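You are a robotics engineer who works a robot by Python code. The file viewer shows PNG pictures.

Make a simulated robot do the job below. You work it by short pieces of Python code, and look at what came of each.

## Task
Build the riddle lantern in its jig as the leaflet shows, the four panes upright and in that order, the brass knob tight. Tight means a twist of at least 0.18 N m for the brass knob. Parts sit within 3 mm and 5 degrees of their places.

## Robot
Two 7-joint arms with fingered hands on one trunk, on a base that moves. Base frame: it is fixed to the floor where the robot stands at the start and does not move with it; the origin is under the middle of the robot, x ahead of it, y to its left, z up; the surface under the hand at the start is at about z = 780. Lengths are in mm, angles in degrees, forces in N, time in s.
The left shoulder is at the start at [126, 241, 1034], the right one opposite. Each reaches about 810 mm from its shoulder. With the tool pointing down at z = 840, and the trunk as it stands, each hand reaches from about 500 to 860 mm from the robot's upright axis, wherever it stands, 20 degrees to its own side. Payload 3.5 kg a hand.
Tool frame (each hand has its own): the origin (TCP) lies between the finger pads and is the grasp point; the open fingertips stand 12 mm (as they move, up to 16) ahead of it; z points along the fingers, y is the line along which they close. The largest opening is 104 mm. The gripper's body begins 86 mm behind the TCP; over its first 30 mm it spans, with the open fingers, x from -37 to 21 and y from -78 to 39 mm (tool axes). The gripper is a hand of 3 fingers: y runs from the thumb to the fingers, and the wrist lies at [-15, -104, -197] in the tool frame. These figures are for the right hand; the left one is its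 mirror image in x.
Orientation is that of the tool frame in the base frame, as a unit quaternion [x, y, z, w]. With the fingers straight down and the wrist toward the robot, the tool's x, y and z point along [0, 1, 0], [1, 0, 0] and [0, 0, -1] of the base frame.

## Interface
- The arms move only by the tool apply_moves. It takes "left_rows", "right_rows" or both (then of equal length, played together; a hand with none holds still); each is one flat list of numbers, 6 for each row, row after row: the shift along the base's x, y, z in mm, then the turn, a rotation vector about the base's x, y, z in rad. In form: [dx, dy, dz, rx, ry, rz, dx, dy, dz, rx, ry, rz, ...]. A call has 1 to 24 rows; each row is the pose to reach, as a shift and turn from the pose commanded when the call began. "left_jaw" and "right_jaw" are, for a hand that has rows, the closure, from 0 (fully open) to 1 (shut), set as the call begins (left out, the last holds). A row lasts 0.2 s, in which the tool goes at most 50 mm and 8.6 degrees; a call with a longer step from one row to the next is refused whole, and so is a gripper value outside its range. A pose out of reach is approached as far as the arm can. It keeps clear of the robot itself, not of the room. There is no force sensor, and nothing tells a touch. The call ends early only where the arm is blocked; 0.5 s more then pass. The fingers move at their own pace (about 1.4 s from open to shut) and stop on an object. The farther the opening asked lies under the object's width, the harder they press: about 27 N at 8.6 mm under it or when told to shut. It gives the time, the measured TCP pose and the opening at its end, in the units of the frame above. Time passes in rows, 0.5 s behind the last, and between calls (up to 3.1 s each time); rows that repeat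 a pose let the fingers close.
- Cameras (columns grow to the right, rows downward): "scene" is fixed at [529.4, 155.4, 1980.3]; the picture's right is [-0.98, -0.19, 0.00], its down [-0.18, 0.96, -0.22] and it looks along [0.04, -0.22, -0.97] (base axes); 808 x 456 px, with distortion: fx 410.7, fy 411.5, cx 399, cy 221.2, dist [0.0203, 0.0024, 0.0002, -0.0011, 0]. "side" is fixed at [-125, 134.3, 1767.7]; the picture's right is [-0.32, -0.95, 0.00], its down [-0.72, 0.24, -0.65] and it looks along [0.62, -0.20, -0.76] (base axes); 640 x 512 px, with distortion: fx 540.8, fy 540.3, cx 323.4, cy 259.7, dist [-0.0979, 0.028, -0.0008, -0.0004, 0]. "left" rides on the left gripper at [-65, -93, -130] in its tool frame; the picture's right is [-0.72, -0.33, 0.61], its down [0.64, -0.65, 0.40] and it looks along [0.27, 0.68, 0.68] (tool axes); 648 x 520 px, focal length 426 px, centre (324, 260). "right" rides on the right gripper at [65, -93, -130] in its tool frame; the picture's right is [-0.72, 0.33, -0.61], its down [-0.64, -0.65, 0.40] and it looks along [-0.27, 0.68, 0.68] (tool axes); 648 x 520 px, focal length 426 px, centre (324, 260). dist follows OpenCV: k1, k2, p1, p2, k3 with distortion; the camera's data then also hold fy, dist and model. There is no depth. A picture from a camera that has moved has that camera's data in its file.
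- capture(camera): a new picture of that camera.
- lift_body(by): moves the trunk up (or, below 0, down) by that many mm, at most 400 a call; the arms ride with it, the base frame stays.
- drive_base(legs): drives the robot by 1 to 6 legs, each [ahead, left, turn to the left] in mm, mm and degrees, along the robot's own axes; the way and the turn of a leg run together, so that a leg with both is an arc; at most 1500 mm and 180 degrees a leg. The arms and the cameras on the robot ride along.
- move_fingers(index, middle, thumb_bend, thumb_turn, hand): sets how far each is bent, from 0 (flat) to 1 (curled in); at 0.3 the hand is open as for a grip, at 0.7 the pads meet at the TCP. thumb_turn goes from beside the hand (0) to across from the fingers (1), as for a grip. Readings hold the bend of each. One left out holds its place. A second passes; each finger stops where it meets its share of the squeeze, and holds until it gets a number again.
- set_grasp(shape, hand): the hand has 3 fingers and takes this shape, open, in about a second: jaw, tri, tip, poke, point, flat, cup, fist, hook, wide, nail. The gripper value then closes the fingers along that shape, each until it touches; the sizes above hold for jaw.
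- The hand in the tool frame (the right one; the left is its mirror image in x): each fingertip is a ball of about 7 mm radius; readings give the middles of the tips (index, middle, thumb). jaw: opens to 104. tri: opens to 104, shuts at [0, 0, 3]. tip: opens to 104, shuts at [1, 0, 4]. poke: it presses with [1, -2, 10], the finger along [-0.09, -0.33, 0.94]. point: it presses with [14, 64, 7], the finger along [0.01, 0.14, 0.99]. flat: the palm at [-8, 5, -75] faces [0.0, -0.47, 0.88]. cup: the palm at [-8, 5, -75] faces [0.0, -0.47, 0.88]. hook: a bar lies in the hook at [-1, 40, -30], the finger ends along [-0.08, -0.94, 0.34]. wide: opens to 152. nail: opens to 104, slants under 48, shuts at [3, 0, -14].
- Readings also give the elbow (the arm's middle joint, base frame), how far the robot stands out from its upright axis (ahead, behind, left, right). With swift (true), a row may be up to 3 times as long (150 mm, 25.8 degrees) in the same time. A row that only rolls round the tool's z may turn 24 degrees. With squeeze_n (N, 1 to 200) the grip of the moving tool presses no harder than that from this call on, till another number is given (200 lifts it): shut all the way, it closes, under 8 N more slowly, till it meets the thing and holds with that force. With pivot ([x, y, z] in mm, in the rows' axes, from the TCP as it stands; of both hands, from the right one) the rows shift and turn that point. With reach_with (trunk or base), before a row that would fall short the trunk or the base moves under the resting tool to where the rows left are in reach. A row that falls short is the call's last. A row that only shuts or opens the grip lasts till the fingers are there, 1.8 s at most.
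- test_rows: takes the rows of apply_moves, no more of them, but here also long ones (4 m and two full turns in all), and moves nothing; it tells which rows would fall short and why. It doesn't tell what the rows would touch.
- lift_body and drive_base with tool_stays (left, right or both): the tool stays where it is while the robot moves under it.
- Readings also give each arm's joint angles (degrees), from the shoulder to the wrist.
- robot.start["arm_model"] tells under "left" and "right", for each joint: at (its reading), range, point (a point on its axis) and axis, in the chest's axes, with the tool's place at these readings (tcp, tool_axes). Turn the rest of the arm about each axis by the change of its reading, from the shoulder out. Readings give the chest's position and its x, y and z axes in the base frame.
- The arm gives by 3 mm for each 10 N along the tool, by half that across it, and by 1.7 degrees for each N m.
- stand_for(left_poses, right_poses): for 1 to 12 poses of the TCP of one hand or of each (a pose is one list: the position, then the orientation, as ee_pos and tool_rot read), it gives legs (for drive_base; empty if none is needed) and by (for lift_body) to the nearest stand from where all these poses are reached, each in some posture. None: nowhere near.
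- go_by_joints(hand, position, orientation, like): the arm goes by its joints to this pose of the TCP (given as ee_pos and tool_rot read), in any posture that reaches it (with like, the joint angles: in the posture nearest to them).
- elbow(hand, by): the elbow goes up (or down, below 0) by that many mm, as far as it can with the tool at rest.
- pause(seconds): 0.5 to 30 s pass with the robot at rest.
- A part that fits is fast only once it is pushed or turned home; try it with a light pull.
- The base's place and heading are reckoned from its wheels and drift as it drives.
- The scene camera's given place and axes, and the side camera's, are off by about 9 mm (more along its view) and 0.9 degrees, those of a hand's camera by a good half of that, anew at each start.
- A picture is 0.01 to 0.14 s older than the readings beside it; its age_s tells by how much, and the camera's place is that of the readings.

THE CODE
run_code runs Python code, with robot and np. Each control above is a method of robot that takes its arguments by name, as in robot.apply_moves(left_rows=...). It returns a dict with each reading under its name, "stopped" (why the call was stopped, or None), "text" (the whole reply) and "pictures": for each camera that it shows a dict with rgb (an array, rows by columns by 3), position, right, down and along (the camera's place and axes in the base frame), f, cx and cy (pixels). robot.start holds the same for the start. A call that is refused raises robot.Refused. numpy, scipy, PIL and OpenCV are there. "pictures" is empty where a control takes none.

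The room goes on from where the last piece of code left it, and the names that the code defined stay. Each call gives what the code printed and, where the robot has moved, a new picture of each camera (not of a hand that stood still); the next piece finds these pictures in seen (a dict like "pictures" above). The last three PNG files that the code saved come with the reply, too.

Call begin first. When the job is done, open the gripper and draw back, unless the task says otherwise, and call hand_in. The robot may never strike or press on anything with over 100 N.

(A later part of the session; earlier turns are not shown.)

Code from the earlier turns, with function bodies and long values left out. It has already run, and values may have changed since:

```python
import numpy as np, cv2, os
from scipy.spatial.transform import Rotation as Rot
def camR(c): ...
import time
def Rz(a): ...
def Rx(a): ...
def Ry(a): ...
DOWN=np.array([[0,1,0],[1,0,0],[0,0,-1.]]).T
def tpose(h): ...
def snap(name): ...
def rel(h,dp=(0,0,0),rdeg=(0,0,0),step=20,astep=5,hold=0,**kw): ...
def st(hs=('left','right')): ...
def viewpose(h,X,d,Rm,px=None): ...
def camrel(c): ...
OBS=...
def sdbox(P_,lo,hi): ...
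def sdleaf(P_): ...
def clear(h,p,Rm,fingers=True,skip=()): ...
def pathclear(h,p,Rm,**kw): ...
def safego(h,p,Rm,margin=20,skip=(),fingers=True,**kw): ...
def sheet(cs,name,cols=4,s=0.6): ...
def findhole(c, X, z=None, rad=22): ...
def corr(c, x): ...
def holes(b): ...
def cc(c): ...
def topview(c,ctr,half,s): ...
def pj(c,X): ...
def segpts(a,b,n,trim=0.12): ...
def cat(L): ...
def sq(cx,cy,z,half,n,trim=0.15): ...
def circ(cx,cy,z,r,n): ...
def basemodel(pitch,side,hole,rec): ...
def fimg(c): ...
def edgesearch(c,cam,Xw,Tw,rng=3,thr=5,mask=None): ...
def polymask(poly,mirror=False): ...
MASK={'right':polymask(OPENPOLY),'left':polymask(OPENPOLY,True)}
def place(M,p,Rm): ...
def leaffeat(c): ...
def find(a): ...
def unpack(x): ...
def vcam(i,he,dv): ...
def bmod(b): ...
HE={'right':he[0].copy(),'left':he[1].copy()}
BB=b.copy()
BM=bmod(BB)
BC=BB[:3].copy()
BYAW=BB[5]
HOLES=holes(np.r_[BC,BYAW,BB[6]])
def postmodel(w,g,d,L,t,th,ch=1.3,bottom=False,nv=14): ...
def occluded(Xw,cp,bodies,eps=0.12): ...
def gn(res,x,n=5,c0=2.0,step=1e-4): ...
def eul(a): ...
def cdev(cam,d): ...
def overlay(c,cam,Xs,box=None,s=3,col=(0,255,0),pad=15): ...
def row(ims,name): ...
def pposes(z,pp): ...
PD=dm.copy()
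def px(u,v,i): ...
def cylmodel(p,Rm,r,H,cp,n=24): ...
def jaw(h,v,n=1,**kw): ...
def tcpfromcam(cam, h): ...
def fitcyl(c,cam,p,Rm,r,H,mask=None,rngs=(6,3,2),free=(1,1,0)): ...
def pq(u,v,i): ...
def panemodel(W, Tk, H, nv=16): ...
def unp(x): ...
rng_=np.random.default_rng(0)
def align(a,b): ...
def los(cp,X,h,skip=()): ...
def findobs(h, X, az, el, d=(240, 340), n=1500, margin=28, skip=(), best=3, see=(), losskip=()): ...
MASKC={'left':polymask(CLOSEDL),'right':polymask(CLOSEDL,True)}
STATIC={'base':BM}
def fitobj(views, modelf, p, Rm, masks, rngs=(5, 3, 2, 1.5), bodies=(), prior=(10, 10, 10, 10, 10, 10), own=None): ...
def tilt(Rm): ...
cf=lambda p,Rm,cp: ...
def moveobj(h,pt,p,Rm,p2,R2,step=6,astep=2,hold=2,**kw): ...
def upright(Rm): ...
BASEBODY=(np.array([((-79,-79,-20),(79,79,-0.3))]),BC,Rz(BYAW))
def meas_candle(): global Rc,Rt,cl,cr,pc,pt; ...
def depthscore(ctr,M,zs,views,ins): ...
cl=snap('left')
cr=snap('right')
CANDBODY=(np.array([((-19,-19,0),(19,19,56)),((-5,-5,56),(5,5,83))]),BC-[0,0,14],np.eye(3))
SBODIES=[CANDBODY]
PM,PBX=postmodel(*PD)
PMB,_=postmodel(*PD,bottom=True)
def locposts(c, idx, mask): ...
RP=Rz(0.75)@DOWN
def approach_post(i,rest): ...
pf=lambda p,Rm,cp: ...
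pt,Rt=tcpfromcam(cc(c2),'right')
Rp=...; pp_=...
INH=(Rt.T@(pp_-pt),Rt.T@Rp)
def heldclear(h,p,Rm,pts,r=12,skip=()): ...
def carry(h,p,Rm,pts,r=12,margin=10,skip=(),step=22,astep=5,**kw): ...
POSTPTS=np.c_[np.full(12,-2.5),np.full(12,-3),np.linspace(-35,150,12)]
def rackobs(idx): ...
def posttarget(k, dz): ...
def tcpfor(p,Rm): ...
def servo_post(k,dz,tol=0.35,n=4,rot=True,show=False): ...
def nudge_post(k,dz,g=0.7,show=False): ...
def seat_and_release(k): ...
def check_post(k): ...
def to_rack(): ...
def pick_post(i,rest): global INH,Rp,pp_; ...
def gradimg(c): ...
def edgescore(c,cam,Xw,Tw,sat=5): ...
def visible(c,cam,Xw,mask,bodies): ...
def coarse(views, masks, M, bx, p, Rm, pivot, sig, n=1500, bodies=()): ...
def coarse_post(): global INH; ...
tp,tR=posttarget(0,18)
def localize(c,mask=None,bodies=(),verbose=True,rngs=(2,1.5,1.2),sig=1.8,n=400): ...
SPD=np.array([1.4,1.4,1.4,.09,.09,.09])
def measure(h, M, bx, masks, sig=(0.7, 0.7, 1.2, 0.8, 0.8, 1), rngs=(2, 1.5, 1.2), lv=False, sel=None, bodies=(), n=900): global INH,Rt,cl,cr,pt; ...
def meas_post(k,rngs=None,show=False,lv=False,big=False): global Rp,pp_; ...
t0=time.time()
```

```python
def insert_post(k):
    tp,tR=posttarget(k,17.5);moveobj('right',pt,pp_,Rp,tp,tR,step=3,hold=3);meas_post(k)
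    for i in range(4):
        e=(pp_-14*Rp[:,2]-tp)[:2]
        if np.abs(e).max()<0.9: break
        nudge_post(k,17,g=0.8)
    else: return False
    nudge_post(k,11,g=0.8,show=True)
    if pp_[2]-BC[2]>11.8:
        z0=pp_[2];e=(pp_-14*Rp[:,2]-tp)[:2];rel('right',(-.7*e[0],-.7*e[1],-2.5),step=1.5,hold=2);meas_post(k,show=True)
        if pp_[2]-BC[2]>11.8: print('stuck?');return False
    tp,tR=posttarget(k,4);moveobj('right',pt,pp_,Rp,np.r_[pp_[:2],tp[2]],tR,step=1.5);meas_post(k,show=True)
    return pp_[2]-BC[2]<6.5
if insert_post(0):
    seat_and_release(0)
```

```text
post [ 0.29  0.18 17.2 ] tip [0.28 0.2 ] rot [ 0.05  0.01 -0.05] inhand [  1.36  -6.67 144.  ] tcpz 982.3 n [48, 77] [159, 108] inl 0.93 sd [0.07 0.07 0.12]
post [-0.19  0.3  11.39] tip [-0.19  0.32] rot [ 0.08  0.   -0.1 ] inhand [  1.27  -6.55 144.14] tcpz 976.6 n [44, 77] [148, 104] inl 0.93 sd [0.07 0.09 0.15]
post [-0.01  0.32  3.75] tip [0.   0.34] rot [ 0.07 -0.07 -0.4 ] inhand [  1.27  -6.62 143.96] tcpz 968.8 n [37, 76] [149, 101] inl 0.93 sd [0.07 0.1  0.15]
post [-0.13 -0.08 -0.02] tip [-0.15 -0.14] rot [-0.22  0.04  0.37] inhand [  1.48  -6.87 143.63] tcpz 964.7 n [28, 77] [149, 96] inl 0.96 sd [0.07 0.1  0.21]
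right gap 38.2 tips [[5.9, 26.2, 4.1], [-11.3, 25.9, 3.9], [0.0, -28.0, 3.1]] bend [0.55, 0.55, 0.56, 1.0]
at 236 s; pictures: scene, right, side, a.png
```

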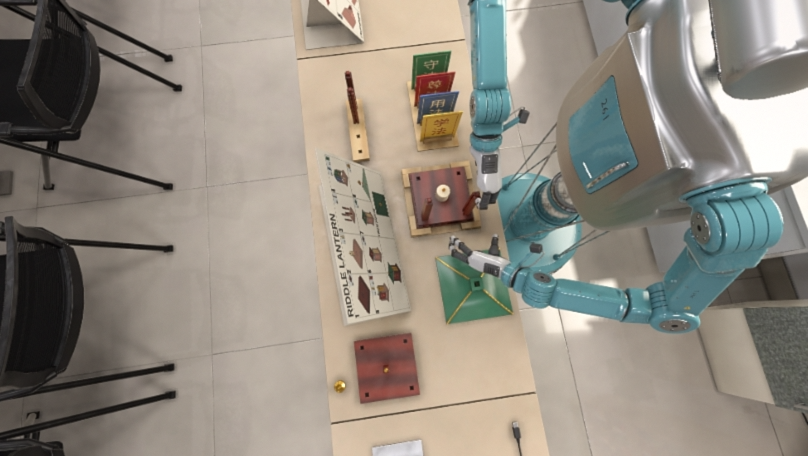

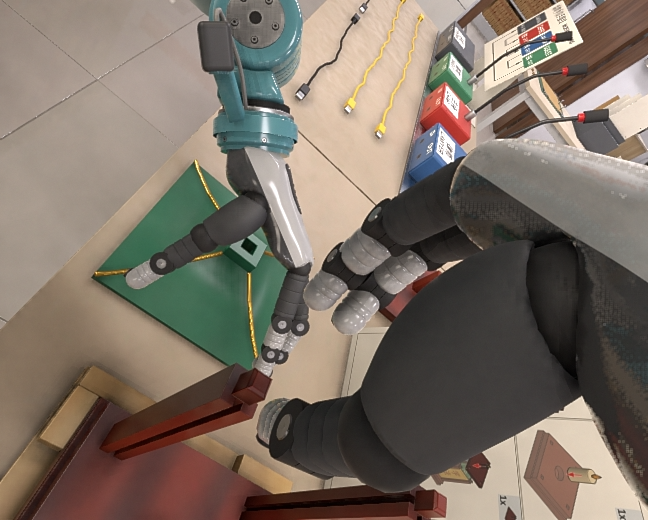

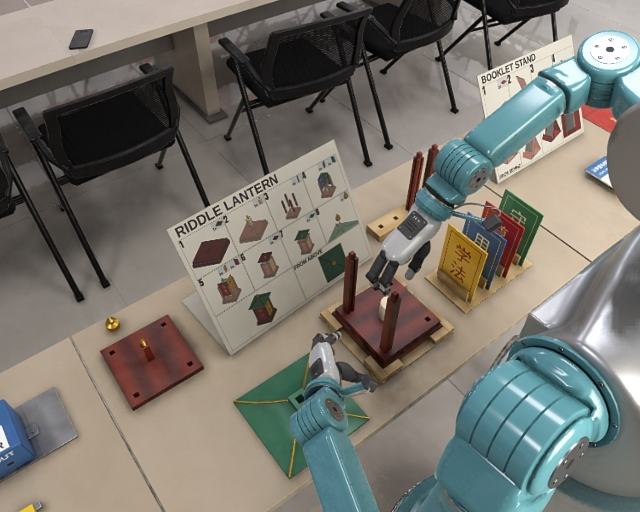

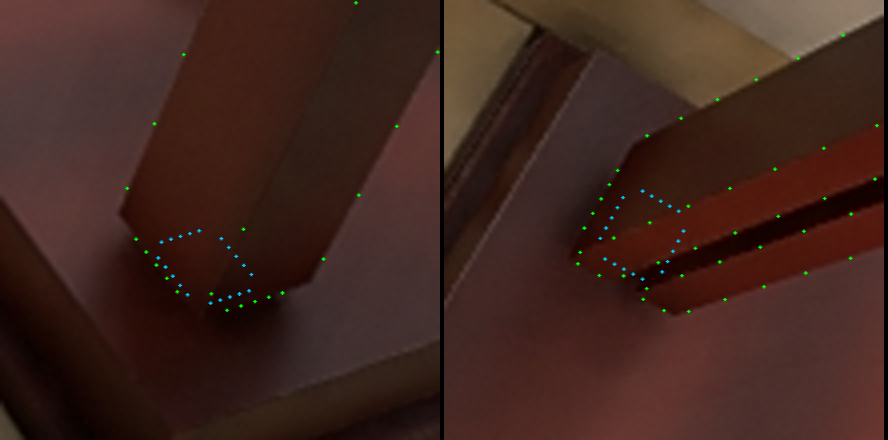

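```python
check_post(0);STATIC['p0']=place(PM,HOLES[0],Rz(0.2)@posttarget(0,0)[1])
if to_rack(): pick_post(2,[2,3])
OBS['tmp']=((300,-425,800),(450,-270,1010))
O=findobs('left',HOLES[2]+[0,0,15],(100,115),(22,38),d=(300,420),n=4000,margin=22,see=list(HOLES[1:])+[HOLES[2]+[0,0,110],HOLES[3]+[0,0,80]],losskip=('tmp',))
OBS.pop('tmp')
```

```text
loc left n 147 of 151 inl 145 dev [-0.7  -0.09 -0.49] [-0.    0.03 -0.  ]
 loc right n 75 of 81 inl 70 dev [1.74 0.44 1.97] [0.03 0.38 0.03]
 fit n [np.int64(35), np.int64(111)] inl 123 sd [0.05 0.06 0.12 0.03 0.02 0.2 ]
installed 0 [-0.29 -0.27  0.87] [0.01 0.25 0.63]
every row is in reach
right fingertips at the last pose, as now bent (base frame): [[786.0, -385.0, 940.0], [792.0, -401.0, 940.0], [737.0, -409.0, 941.0]]
 locposts n 170 inl 163 dev [-0.65 -0.48 -0.35] [-0.03 -0.08 -0.06]
above [-1.59  0.56 71.13]
 locposts n 120 inl 119 dev [-0.22  1.13 -0.74] [ 0.01 -0.05  0.01]
at [-0.32  0.28 -0.71] [-0.3   0.12 -0.26]
right gap 11.1 tips [[6.7, 9.9, 5.0], [-11.9, 12.5, 3.9], [-1.0, -18.3, 2.8]] bend [0.67, 0.67, 0.63, 1.0]
right gap 9.3 tips [[6.3, 9.6, 4.4], [-10.3, 10.9, 3.9], [-1.2, -16.2, 2.7]] bend [0.67, 0.67, 0.63, 1.0]
 fit n [np.int64(105)] inl 101 sd [0.12 0.1  0.35 0.05 0.08 0.23]
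[ -7.23  -3.03 143.15] [ 0.79  1.85 92.86]
obs [ 435.21 -180.91  879.39] cam [ 363.83  -95.86 1011.47] cl 27.0 marg 48 rpy [-25.25  -7.42 -51.72] (np.float64(18.9), 'roof') every row is in reach left fingertips at the last pose, as now bent (base frame): [[515.0, -68.0, 88
obs [ 410.72 -182.55  880.8 ] cam [ 353.57  -90.56 1015.13] cl 27.2 marg 46 rpy [-35.97  -5.22 -45.49] (np.float64(21.4), 'roof') every row is in reach left fingertips at the last pose, as now bent (base frame): [[496.0, -73.0, 88
obs [ 437.09 -186.5   896.52] cam [ 348.14  -86.39 1005.33] cl 23.1 marg 51 rpy [-18.69 -17.73 -56.94] (np.float64(20.2), 'roof') every row is in reach left fingertips at the last pose, as now bent (base frame): [[513.0, -76.0, 91
87 candidates
at 250 s; pictures: scene, right, side, a.png
```

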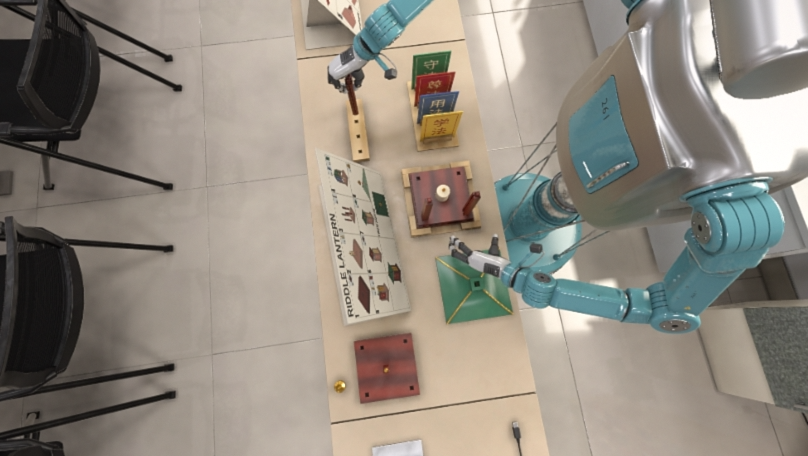

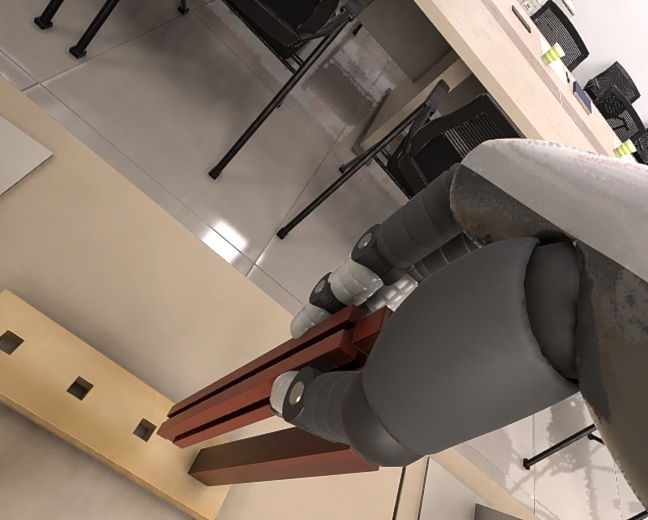

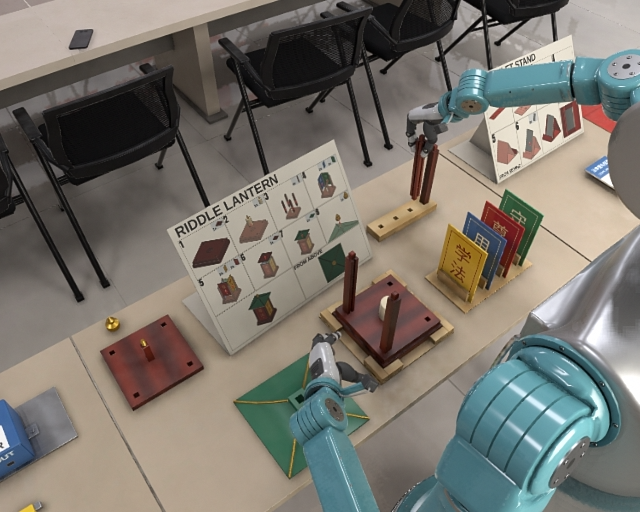

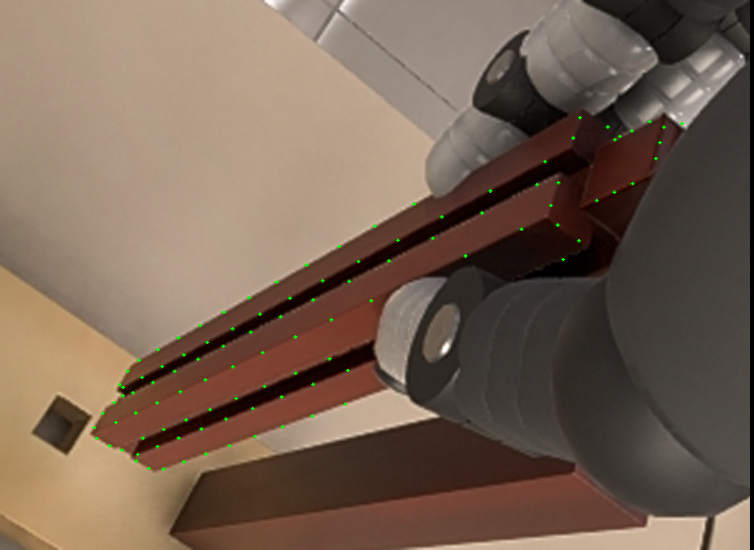

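```python
OBS_L2=(O[1][0]+[0,5,8],O[1][1])
p,Rm=tpose('left');safego('left',p+[0,10,40],Rm);safego('left',OBS_L2[0]+[0,5,25],OBS_L2[1]);safego('left',*OBS_L2,step=15,hold=2)
pT,RT=tcpfor(*posttarget(2,35));print(pT,Rot.from_matrix(RT@DOWN.T).as_euler('xyz',degrees=True))
ok=carry('right',[500,-610,1030],RP,POSTPTS) and carry('right',[470,-480,1040],RT,POSTPTS) and carry('right',pT+[0,0,30],RT,POSTPTS) and carry('right',pT,RT,POSTPTS,hold=2)
st()
if ok: meas_post(2,show=True,lv=True,big=True)
```

```text
[ 435.98 -406.67  999.3 ] [ 1.7  -0.46 -1.6 ]
left T [ 410.71 -178.84  889.3 ] rpy [-35.99  -5.32 -45.05] gap 100.6 q [35.3, 26.1, -26.9, 61.4, 89.1, -72.3, -38.0] elb [ 142.64   16.57 1082.8 ]
right T [ 436.31 -404.39  998.8 ] rpy [ 1.83 -0.36 -1.36] gap 8.3 q [97.9, 21.6, -116.1, 104.6, 46.5, -65.9, 102.5] elb [ 269.01 -672.95 1312.1 ]
 loc left n 203 of 221 inl 192 dev [-0.66  0.14  0.61] [-0.01 -0.02 -0.  ]
 loc right n 82 of 84 inl 68 dev [0.04 1.3  1.17] [ 0.06 -0.03  0.1 ]
post [-1.75  5.48 35.75] tip [-1.76  5.74] rot [1.05 0.04 0.09] inhand [ -4.47  -2.69 143.64] tcpz 1000.5 n [60, 103] [206, 88] inl 0.92 sd [0.08 0.12 0.14]
at 259 s; pictures: scene, right, left, side, a.png
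```

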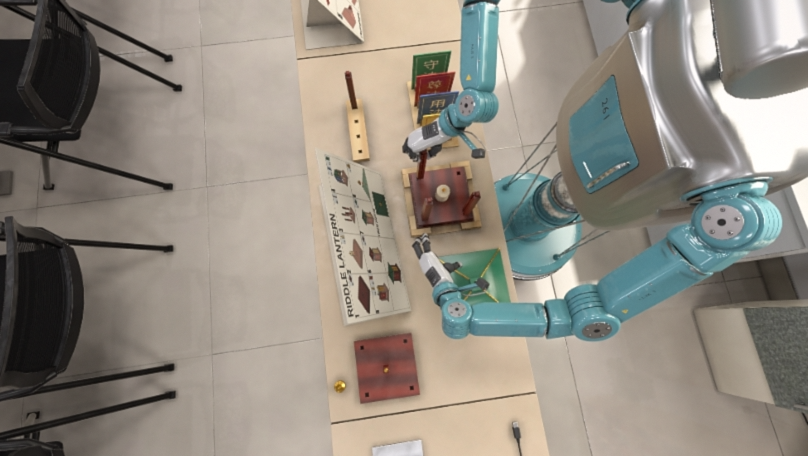

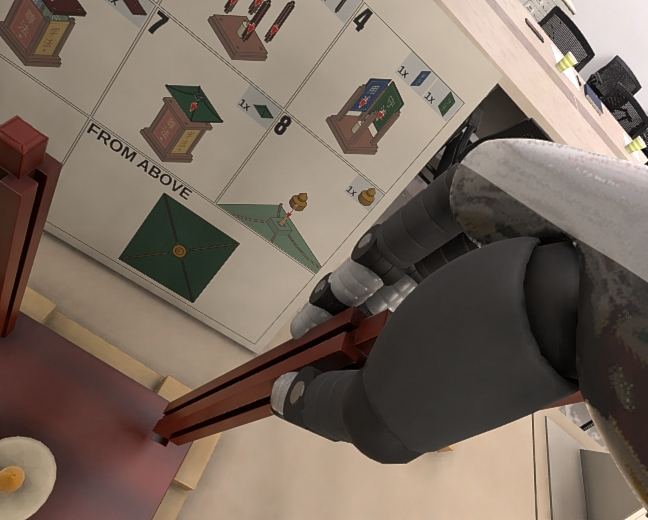

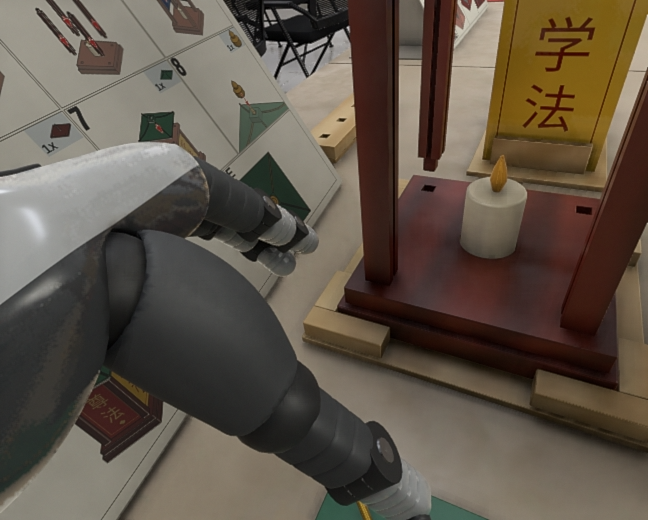

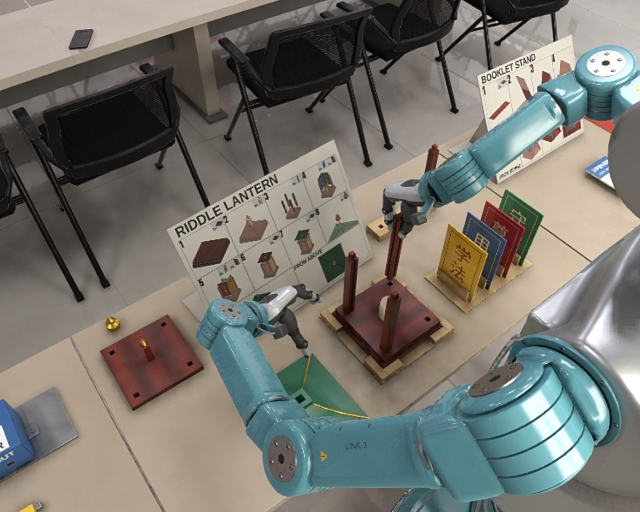

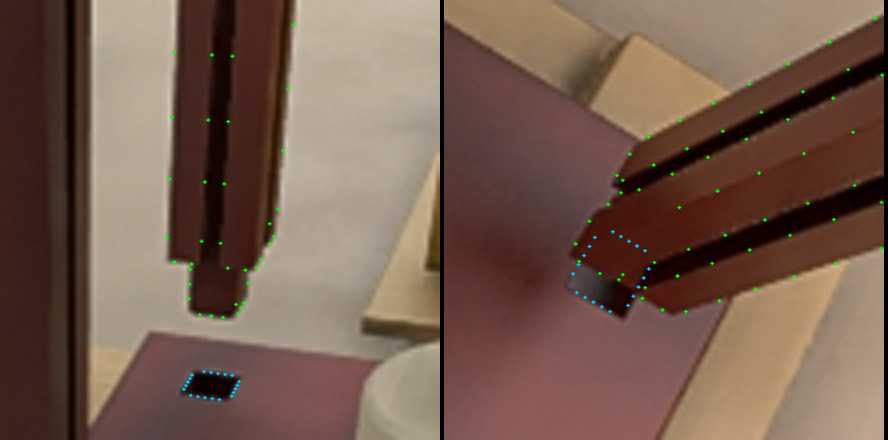

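```python
tp,tR=posttarget(2,22);moveobj('right',pt,pp_,Rp,tp,tR,step=4,hold=3);meas_post(2)
if insert_post(2):
    seat_and_release(2);check_post(2)
```

```text
post [-1.48 -2.43 22.21] tip [-1.64 -2.58] rot [-0.59  0.67  1.69] inhand [ -6.28  -3.9  143.22] tcpz 986.5 n [72, 105] [203, 69] inl 0.93 sd [0.08 0.11 0.15]
post [-0.77  0.2  17.48] tip [-0.81  0.21] rot [ 0.03  0.15 -0.13] inhand [ -6.35  -3.97 143.34] tcpz 981.9 n [70, 103] [193, 58] inl 0.91 sd [0.08 0.13 0.16]
post [ 0.14  0.01 11.32] tip [ 0.09 -0.01] rot [-0.08  0.18 -0.32] inhand [ -6.76  -3.88 143.48] tcpz 975.9 n [62, 104] [181, 62] inl 0.92 sd [0.09 0.13 0.18]
post [ 0.05 -0.52  3.94] tip [ 0.03 -0.55] rot [-0.13  0.1  -1.25] inhand [ -6.6   -3.43 143.67] tcpz 968.7 n [65, 103] [182, 63] inl 0.92 sd [0.09 0.13 0.18]
post [ 0.63 -0.57 -0.25] tip [ 0.6  -0.65] rot [-0.31  0.1  -0.31] inhand [ -8.36  -4.98 143.17] tcpz 964.2 n [59, 103] [178, 75] inl 0.93 sd [0.09 0.12 0.18]
right gap 40.7 tips [[5.2, 26.9, 2.9], [-10.8, 26.8, 4.0], [0.0, -28.3, 1.8]] bend [0.55, 0.55, 0.53, 1.0]
 loc left n 180 of 198 inl 168 dev [-0.8   0.22  0.74] [-0.02  0.01 -0.01]
 loc right n 41 of 43 inl 38 dev [0.05 1.56 0.05] [0.32 0.02 0.02]
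 fit n [np.int64(80), np.int64(129)] inl 161 sd [0.07 0.08 0.18 0.04 0.04 0.23]
installed 2 [0.41 0.42 0.07] [-0.25 -0.14 -0.32]
at 271 s; pictures: scene, right, side, a.png
```

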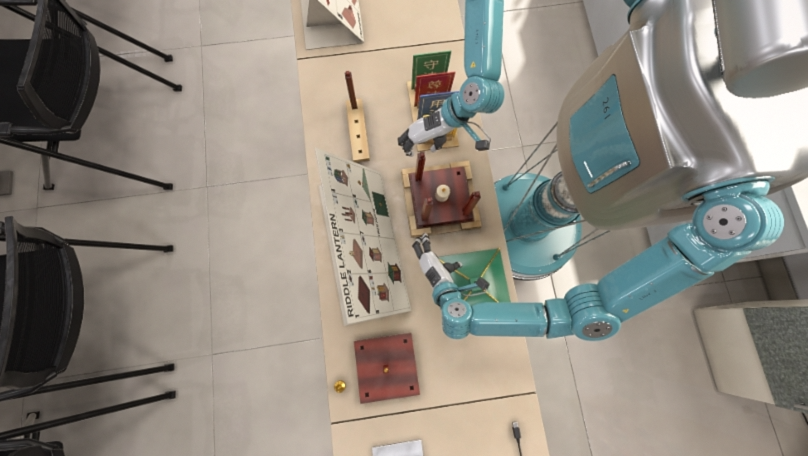

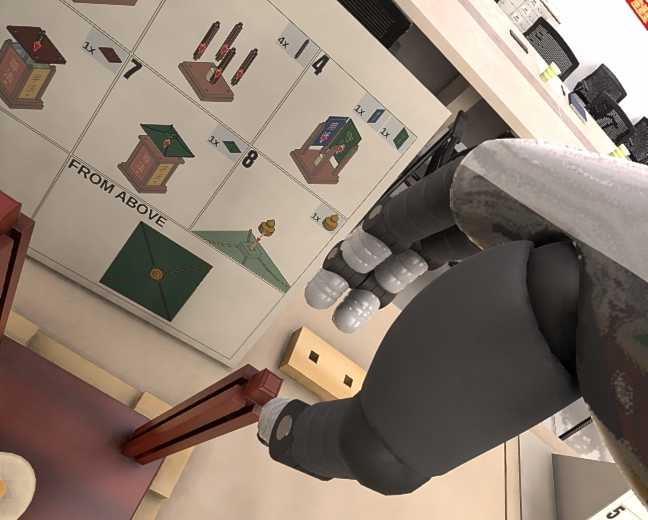

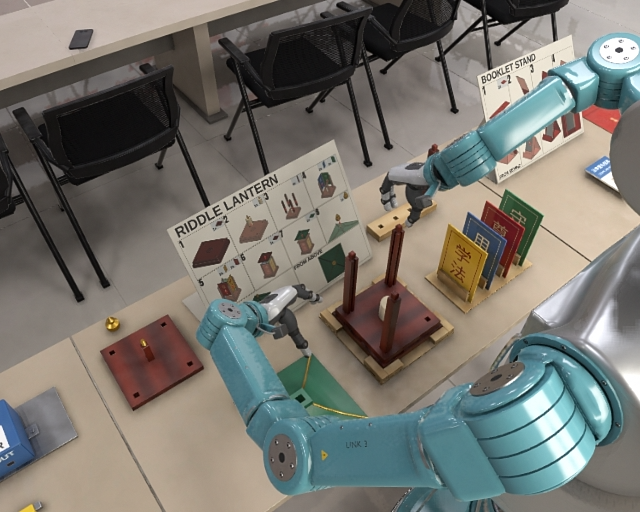

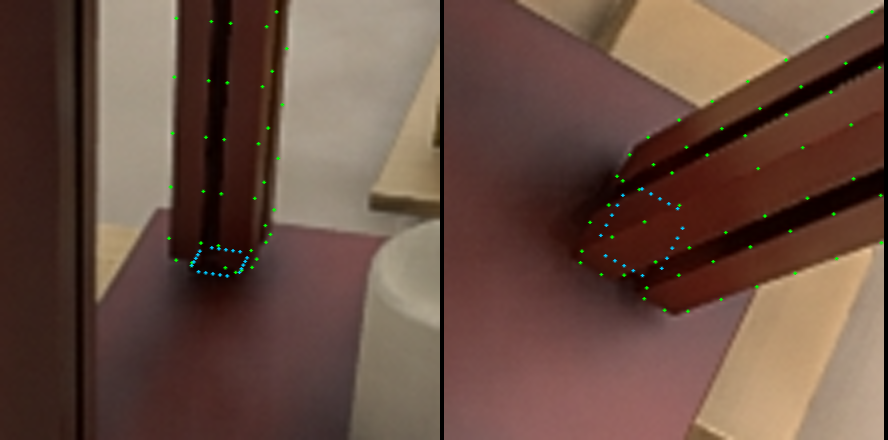

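```python
STATIC['p2']=place(PM,HOLES[2],posttarget(2,0)[1])
p,Rm=tpose('right')
if safego('right',[p[0],p[1],1075],Rm,margin=10) and safego('right',[520,-600,1080],RP): pick_post(3,[3])
pT,RT=tcpfor(*posttarget(3,35));print(pT,Rot.from_matrix(RT@DOWN.T).as_euler('xyz',degrees=True))
ok=carry('right',[505,-640,1035],RP,POSTPTS) and carry('right',[480,-478,1060],Rz(30)@DOWN,POSTPTS) and carry('right',[320,-472,1060],RT,POSTPTS) and carry('right',pT+[0,0,30],RT,POSTPTS) and carry('right',pT,RT,POSTPTS,hold=2)
st(['right'])
if ok: meas_post(3,show=True,lv=True,big=True)
```

```text
residual right [ 2.81 -0.74 -0.3 ] [ 0.   -0.   -0.07]
every row is in reach
right fingertips at the last pose, as now bent (base frame): [[805.0, -432.0, 940.0], [811.0, -448.0, 940.0], [755.0, -456.0, 942.0]]
 locposts n 85 inl 76 dev [-0.58  0.34  0.07] [-0.01 -0.14 -0.  ]
above [-1.55 -1.57 71.4 ]
 locposts n 48 inl 47 dev [-0.77  1.23 -0.78] [-0.03 -0.06 -0.02]
at [ 1.52 -0.67 -0.98] [-0.25  0.17  0.02]
 locposts n 48 inl 47 dev [-0.86 -1.06 -0.99] [ 0.   -0.06 -0.  ]
at [-0.1  -0.1   0.54] [ 0.02 -0.28 -0.02]
right gap 13.6 tips [[5.6, 11.1, 3.0], [-10.8, 10.8, 3.7], [-0.5, -18.1, 2.5]] bend [0.67, 0.67, 0.63, 1.0]
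right gap 12.0 tips [[5.8, 9.8, 3.4], [-11.2, 9.8, 3.9], [0.1, -17.7, 3.3]] bend [0.68, 0.68, 0.62, 1.0]
 fit n [np.int64(62)] inl 58 sd [0.13 0.1  0.39 0.06 0.09 0.25]
[ -1.86  -3.84 144.05] [ -0.69   0.61 -88.21]
[ 311.54 -409.35 1000.06] [-0.54 -0.93 89.62]
right T [ 310.59 -409.87  999.7 ] rpy [-0.37 -0.87 89.35] gap 12.1 q [96.9, 40.5, -114.9, 113.9, 99.1, -32.3, -25.8] elb [ 228.79 -757.65 1304.6 ]
 loc left n 242 of 289 inl 212 dev [-0.17  0.24  0.46] [-0.08 -0.12 -0.1 ]
 loc right n 219 of 225 inl 199 dev [0.31 0.52 0.55] [0.07 0.28 0.11]
post [-1.08 -3.16 36.63] tip [-1.03 -3.26] rot [-0.41 -0.18 -0.77] inhand [ -1.75  -5.1  142.91] tcpz 1000.6 n [62, 59] [246, 218] inl 0.84 sd [0.06 0.09 0.13]
at 295 s; pictures: scene, right, side, a.png
```

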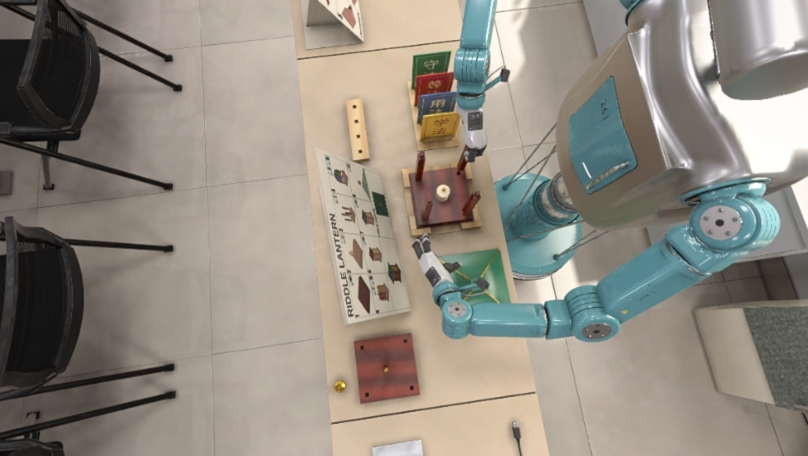

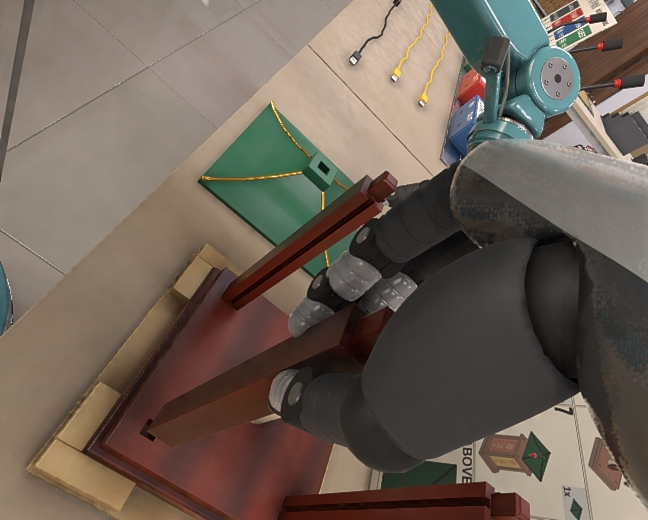

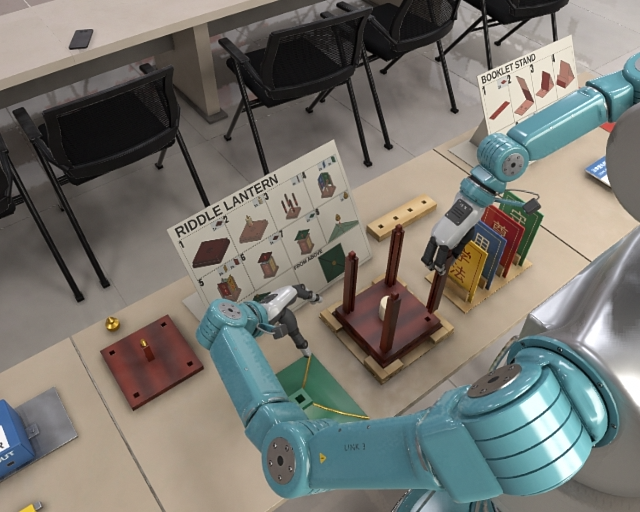

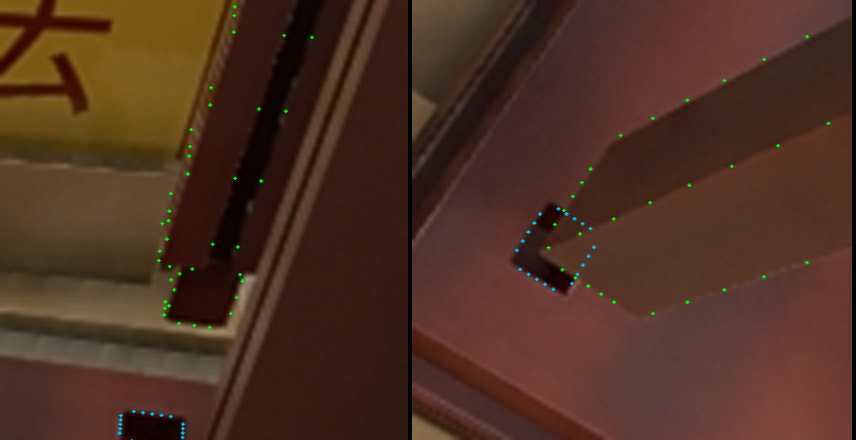

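```python
tp,tR=posttarget(3,22);moveobj('right',pt,pp_,Rp,tp,tR,step=4,hold=3);meas_post(3)
if insert_post(3):
    seat_and_release(3);check_post(3)
```

```text
post [ 0.72  0.92 22.17] tip [0.84 0.91] rot [-0.01 -0.49 -0.65] inhand [ -2.06  -5.1  142.96] tcpz 986.2 n [70, 62] [245, 201] inl 0.86 sd [0.06 0.09 0.12]
post [ 0.23  1.77 17.61] tip [0.22 2.06] rot [1.16 0.02 0.9 ] inhand [ -2.24  -3.23 142.97] tcpz 981.6 n [73, 59] [233, 190] inl 0.84 sd [0.06 0.09 0.13]
post [ 1.13  0.44 16.72] tip [1.12 0.71] rot [1.09 0.04 1.07] inhand [ -2.35  -3.18 143.11] tcpz 980.9 n [76, 58] [233, 202] inl 0.83 sd [0.06 0.09 0.14]
post [-0.17 -0.6  16.68] tip [-0.19 -0.36] rot [0.97 0.05 0.9 ] inhand [ -2.21  -3.43 143.06] tcpz 980.8 n [72, 59] [240, 195] inl 0.83 sd [0.06 0.11 0.14]
post [ 0.06 -0.29 11.38] tip [0.03 0.01] rot [1.24 0.12 0.98] inhand [ -1.95  -2.98 142.72] tcpz 975.1 n [63, 58] [222, 197] inl 0.85 sd [0.06 0.1  0.18]
post [-0.43  0.3   3.92] tip [-0.46  0.3 ] rot [-0.    0.13  0.41] inhand [ -2.39  -3.37 143.05] tcpz 968.0 n [59, 58] [223, 192] inl 0.84 sd [0.07 0.1  0.17]
post [-0.31  0.13  0.71] tip [-0.35  0.08] rot [-0.21  0.14 -0.47] inhand [ -1.69  -3.53 142.19] tcpz 963.9 n [59, 59] [227, 197] inl 0.87 sd [0.06 0.1  0.16]
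right gap 37.5 tips [[5.6, 26.9, 4.1], [-11.5, 27.1, 3.7], [-0.3, -28.3, 2.8]] bend [0.54, 0.55, 0.55, 1.0]
 loc left n 221 of 266 inl 193 dev [0.05 0.42 0.66] [-0.07 -0.18 -0.13]
 loc right n 253 of 260 inl 233 dev [0.73 0.48 1.  ] [0.12 0.18 0.01]
 fit n [np.int64(67), np.int64(78)] inl 95 sd [0.06 0.09 0.17 0.04 0.03 0.19]
installed 3 [-0.41  0.05  0.69] [-0.1   0.13 -0.21]
at 309 s; pictures: scene, right, side, a.png
```

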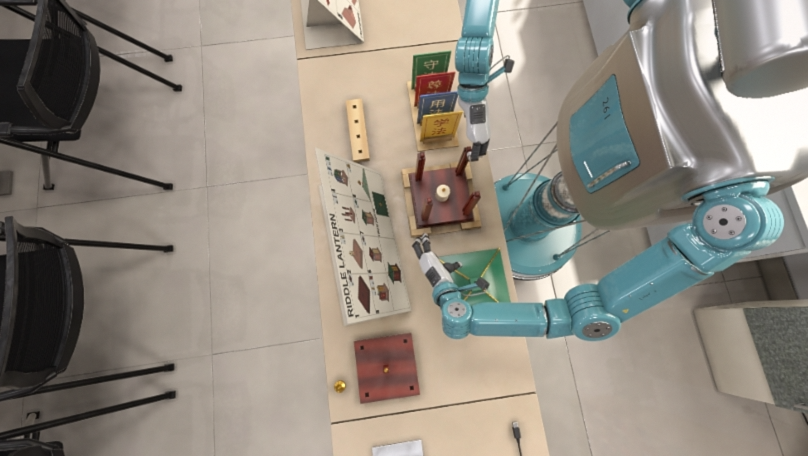

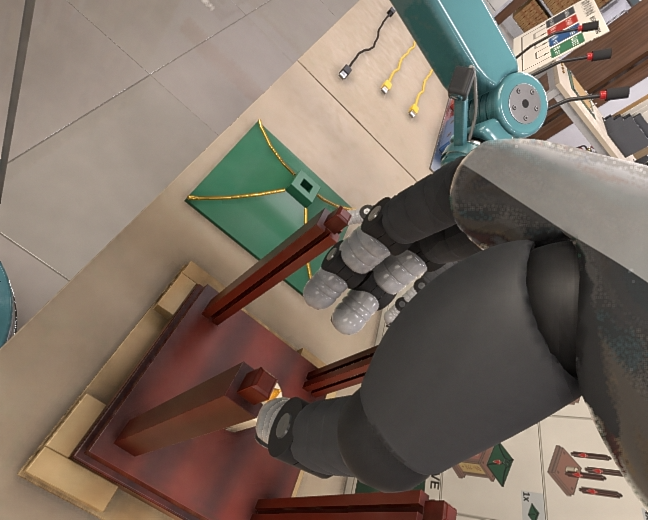

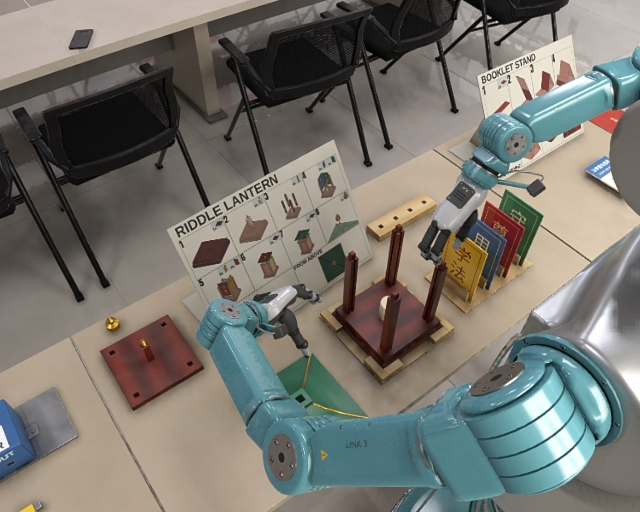

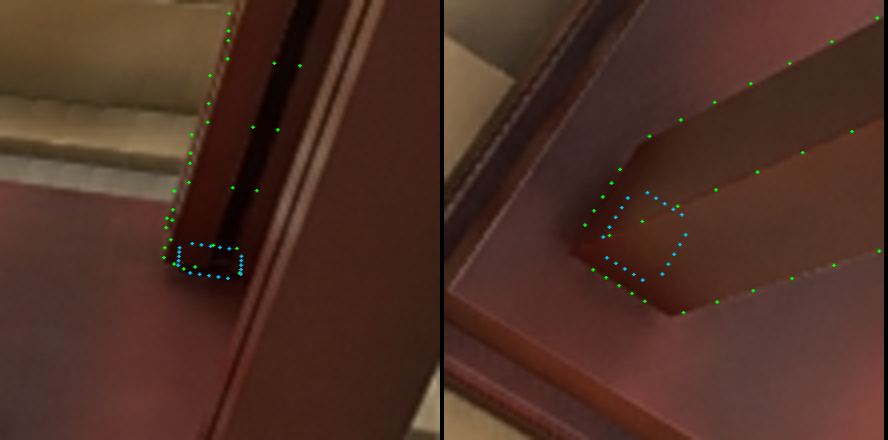

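```python
STATIC['p3']=place(PM,HOLES[3],posttarget(3,0)[1])
p,Rm=tpose('right');safego('right',[p[0],p[1]-10,1110],Rm,margin=10);jaw('right',0.0,squeeze_n=27)
p,Rm=tpose('left');safego('left',p+[-20,60,90],Rm)
LV=[]
for yaw,rx,ry,d,px_ in [(70,0,10,330,(160,260)),(30,0,20,310,(160,260)),(0,0,15,320,(160,260)),(-20,10,15,330,(160,260)),(60,15,25,330,(160,240))]:
    Rm=Rz(yaw)@Rx(rx)@Ry(ry)@DOWN; p=viewpose('right',BC+[0,0,140],d,Rm,px_)
    if safego('right',p,Rm,hold=3): LV.append(snap('right'))
sheet([c['rgb'][20:500,:400] for c in LV],'a.png',3,1.2)
```

```text
right gap 94.7 tips [[7.2, 57.8, 3.4], [-11.1, 59.9, 3.9], [-0.4, -59.4, 0.9]] bend [0.32, 0.3, 0.35, 0.97]
  residual right [-3.33 -0.35 -0.56] [-0.06  0.18  0.32]
  residual right [-0.15  1.97  2.55] [-0.06  0.07  0.12]
at 327 s; pictures: scene, right, left, side, a.png
```

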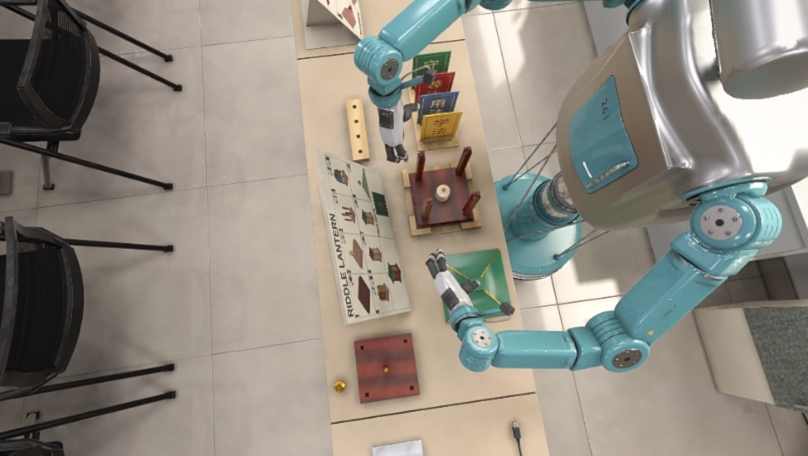

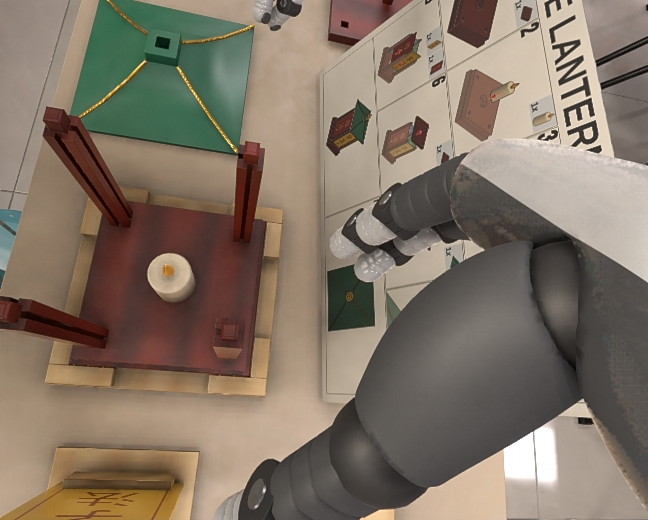

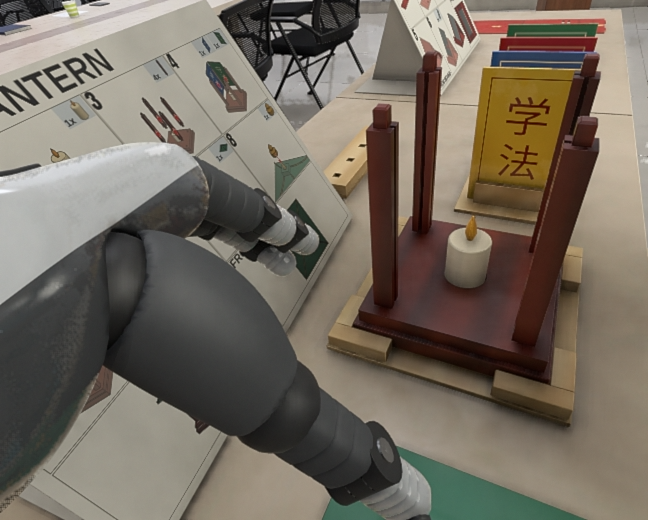

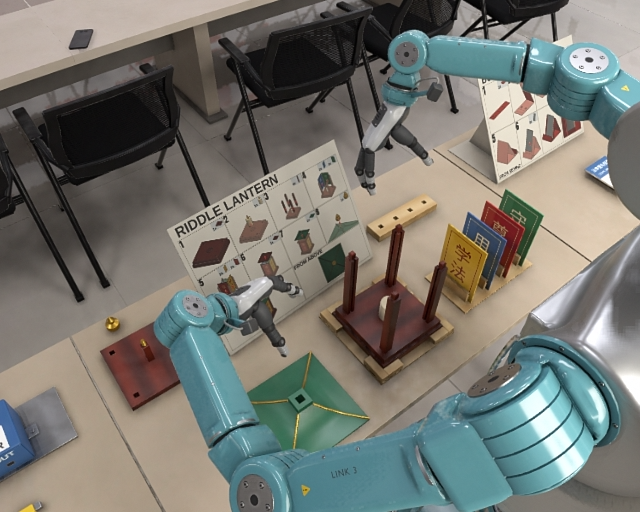

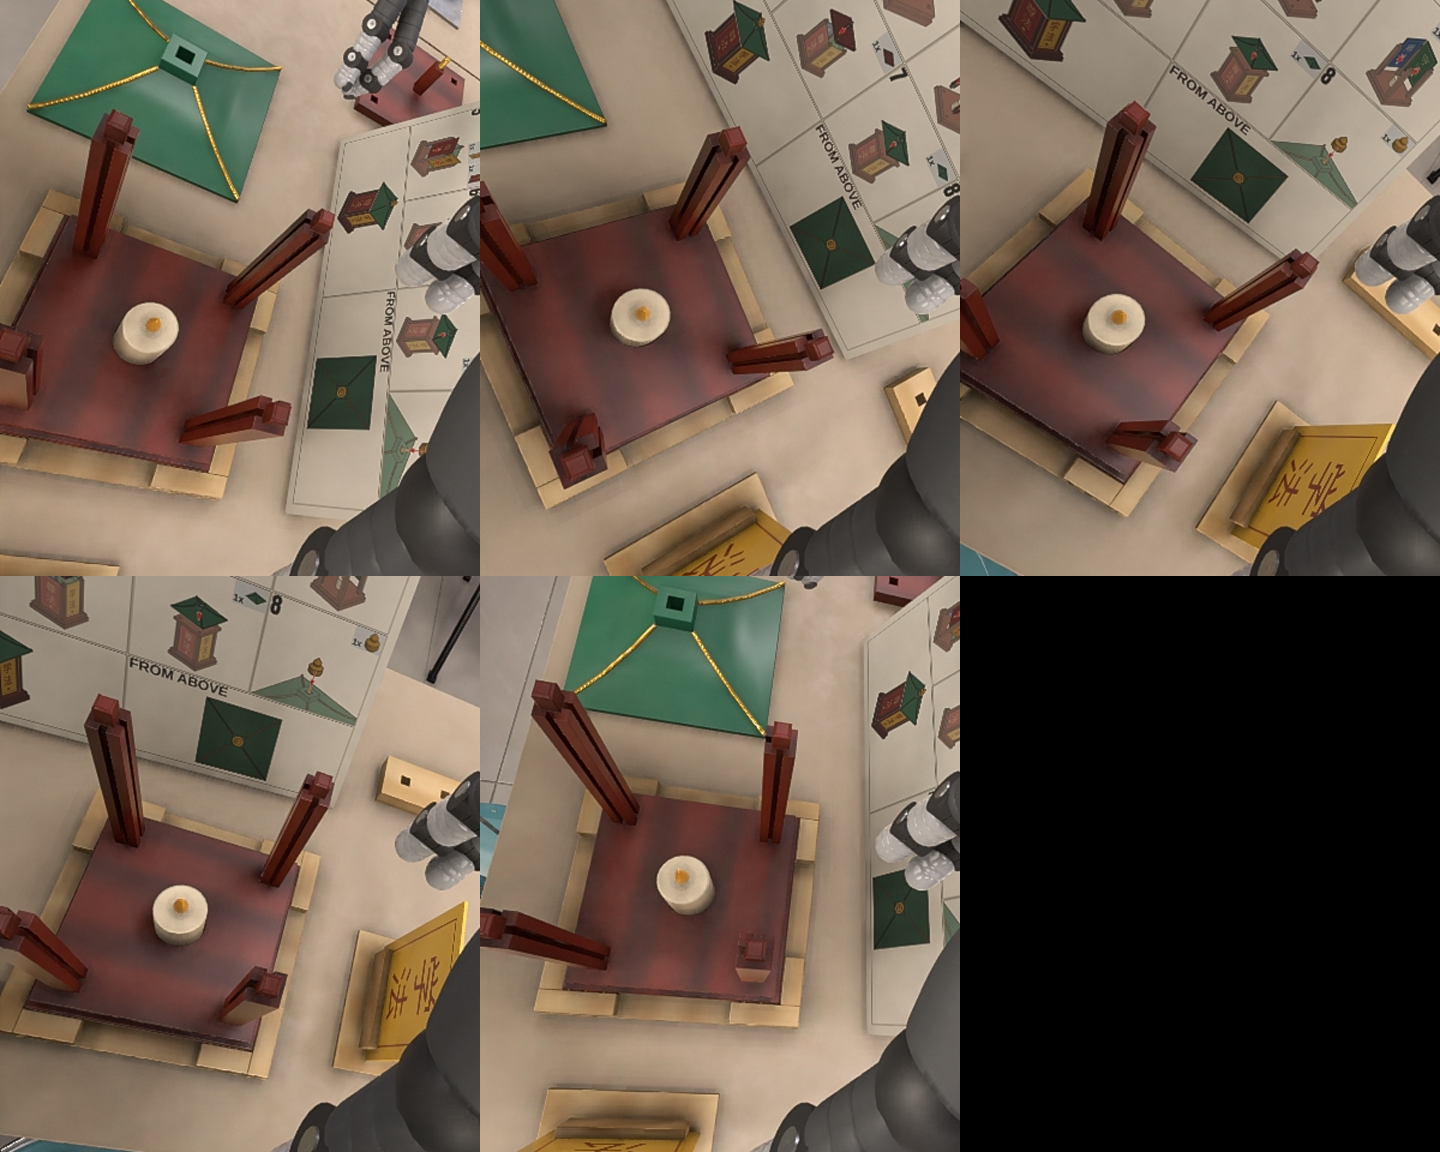

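```python
LV.append(snap('left'))
for c in LV: localize(c)
BM0=basemodel(*BB[6:10]);BM0=(BM0[0][80:160],BM0[1][80:160])
def unp(x): return x[:6],x[6:26].reshape(4,5),x[26:].reshape(-1,6)
def iposes(pp): return [(HOLES[k]+[p[0],p[1],0],eul([p[2],p[3],p[4]])@posttarget(k,0)[1]) for k,p in enumerate(pp)]
x=np.r_[PD,np.zeros(20+6*len(LV))];BE=place(BM0,BC,Rz(BYAW))
for rng in [2,1.5,1.2]:
    dm,pp,dv=unp(x);M,bx=postmodel(*dm,nv=20);ps=iposes(pp);E=[]
    Xw,Tw=cat([place(M,*p) for p in ps]+[BE])
    for c,d in zip(LV,dv):
        cam=cdev(cc(c),d);q,n,ok=edgesearch(c,cam,Xw,Tw,rng=rng,mask=MASK[c['name']],thr=4);E.append((q,n,ok&~occluded(Xw,cam['position'],[(bx,*p) for p in ps]+[CANDBODY])))
    def res(x):
        dm,pp,dv=unp(x);M,_=postmodel(*dm,nv=20);Xw=np.vstack([place(M,*p)[0] for p in iposes(pp)]+[BE[0]])
        return np.concatenate([((pj(cdev(cc(c),d),Xw[ok])-q[ok])*n[ok]).sum(1)/0.4 for c,d,(q,n,ok) in zip(LV,dv,E)]+[(dv/SPD).ravel(),[(dm[2]-4)/0.1],pp[:,2:4].ravel()/0.05])
    x,sd_,r0=gn(res,x,3,c0=1.5)
dm,pp,dv=unp(x);print(dm,pp,np.median(np.abs(r0))*0.4,sep='\n')
IP=iposes(pp);PD2=dm.copy()
TOPS=np.array([p+Rm@[0,0,dm[3]] for p,Rm in IP]);print(TOPS,[np.linalg.norm(TOPS[i]-TOPS[(i+1)%4]) for i in range(4)])
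for c,d in zip(LV,dv): c['fit']=cdev(cc(c),d)
ims=[]
for k,c in [(1,LV[1]),(2,LV[1]),(3,LV[1]),(3,LV[2]),(2,LV[0]),(2,LV[4])]: ims.append(topview(cc(c),TOPS[k],14,9))
row(ims,'a.png')
```

```text
loc right n 523 of 549 inl 448 dev [ 0.01  0.99 -0.08] [ 0.01 -0.01  0.07]
 loc right n 551 of 591 inl 451 dev [-0.6   1.66 -0.32] [ 0.15 -0.09  0.16]
 loc right n 499 of 528 inl 460 dev [ 0.42  0.02 -0.9 ] [ 0.11 -0.05  0.08]
 loc right n 529 of 558 inl 459 dev [0.64 0.96 0.55] [0.1  0.02 0.14]
 loc right n 471 of 489 inl 418 dev [-1.68  0.24  0.82] [ 0.23 -0.05  0.09]
 loc left n 495 of 537 inl 362 dev [-1.44  0.45  0.21] [-0.    0.04 -0.03]
[ 17.59   3.83   4.   168.69   9.63  14.3 ]
[[ 0.04 -0.3  -0.01  0.    0.27]
 [-0.02 -0.32 -0.01 -0.03  0.9 ]
 [ 0.39 -0.22 -0.05 -0.01  0.08]
 [-0.04  0.08  0.    0.03 -1.28]]
0.1589363498239021
[[ 313.52 -291.85  989.68]
 [ 432.64 -290.61  989.68]
 [ 434.38 -409.67  989.68]
 [ 314.78 -410.8   989.68]] [np.float64(119.12868132883179), np.float64(119.06668731550582), np.float64(119.59858366907677), np.float64(118.95572182189893)]
at 329 s; pictures: a.png
```

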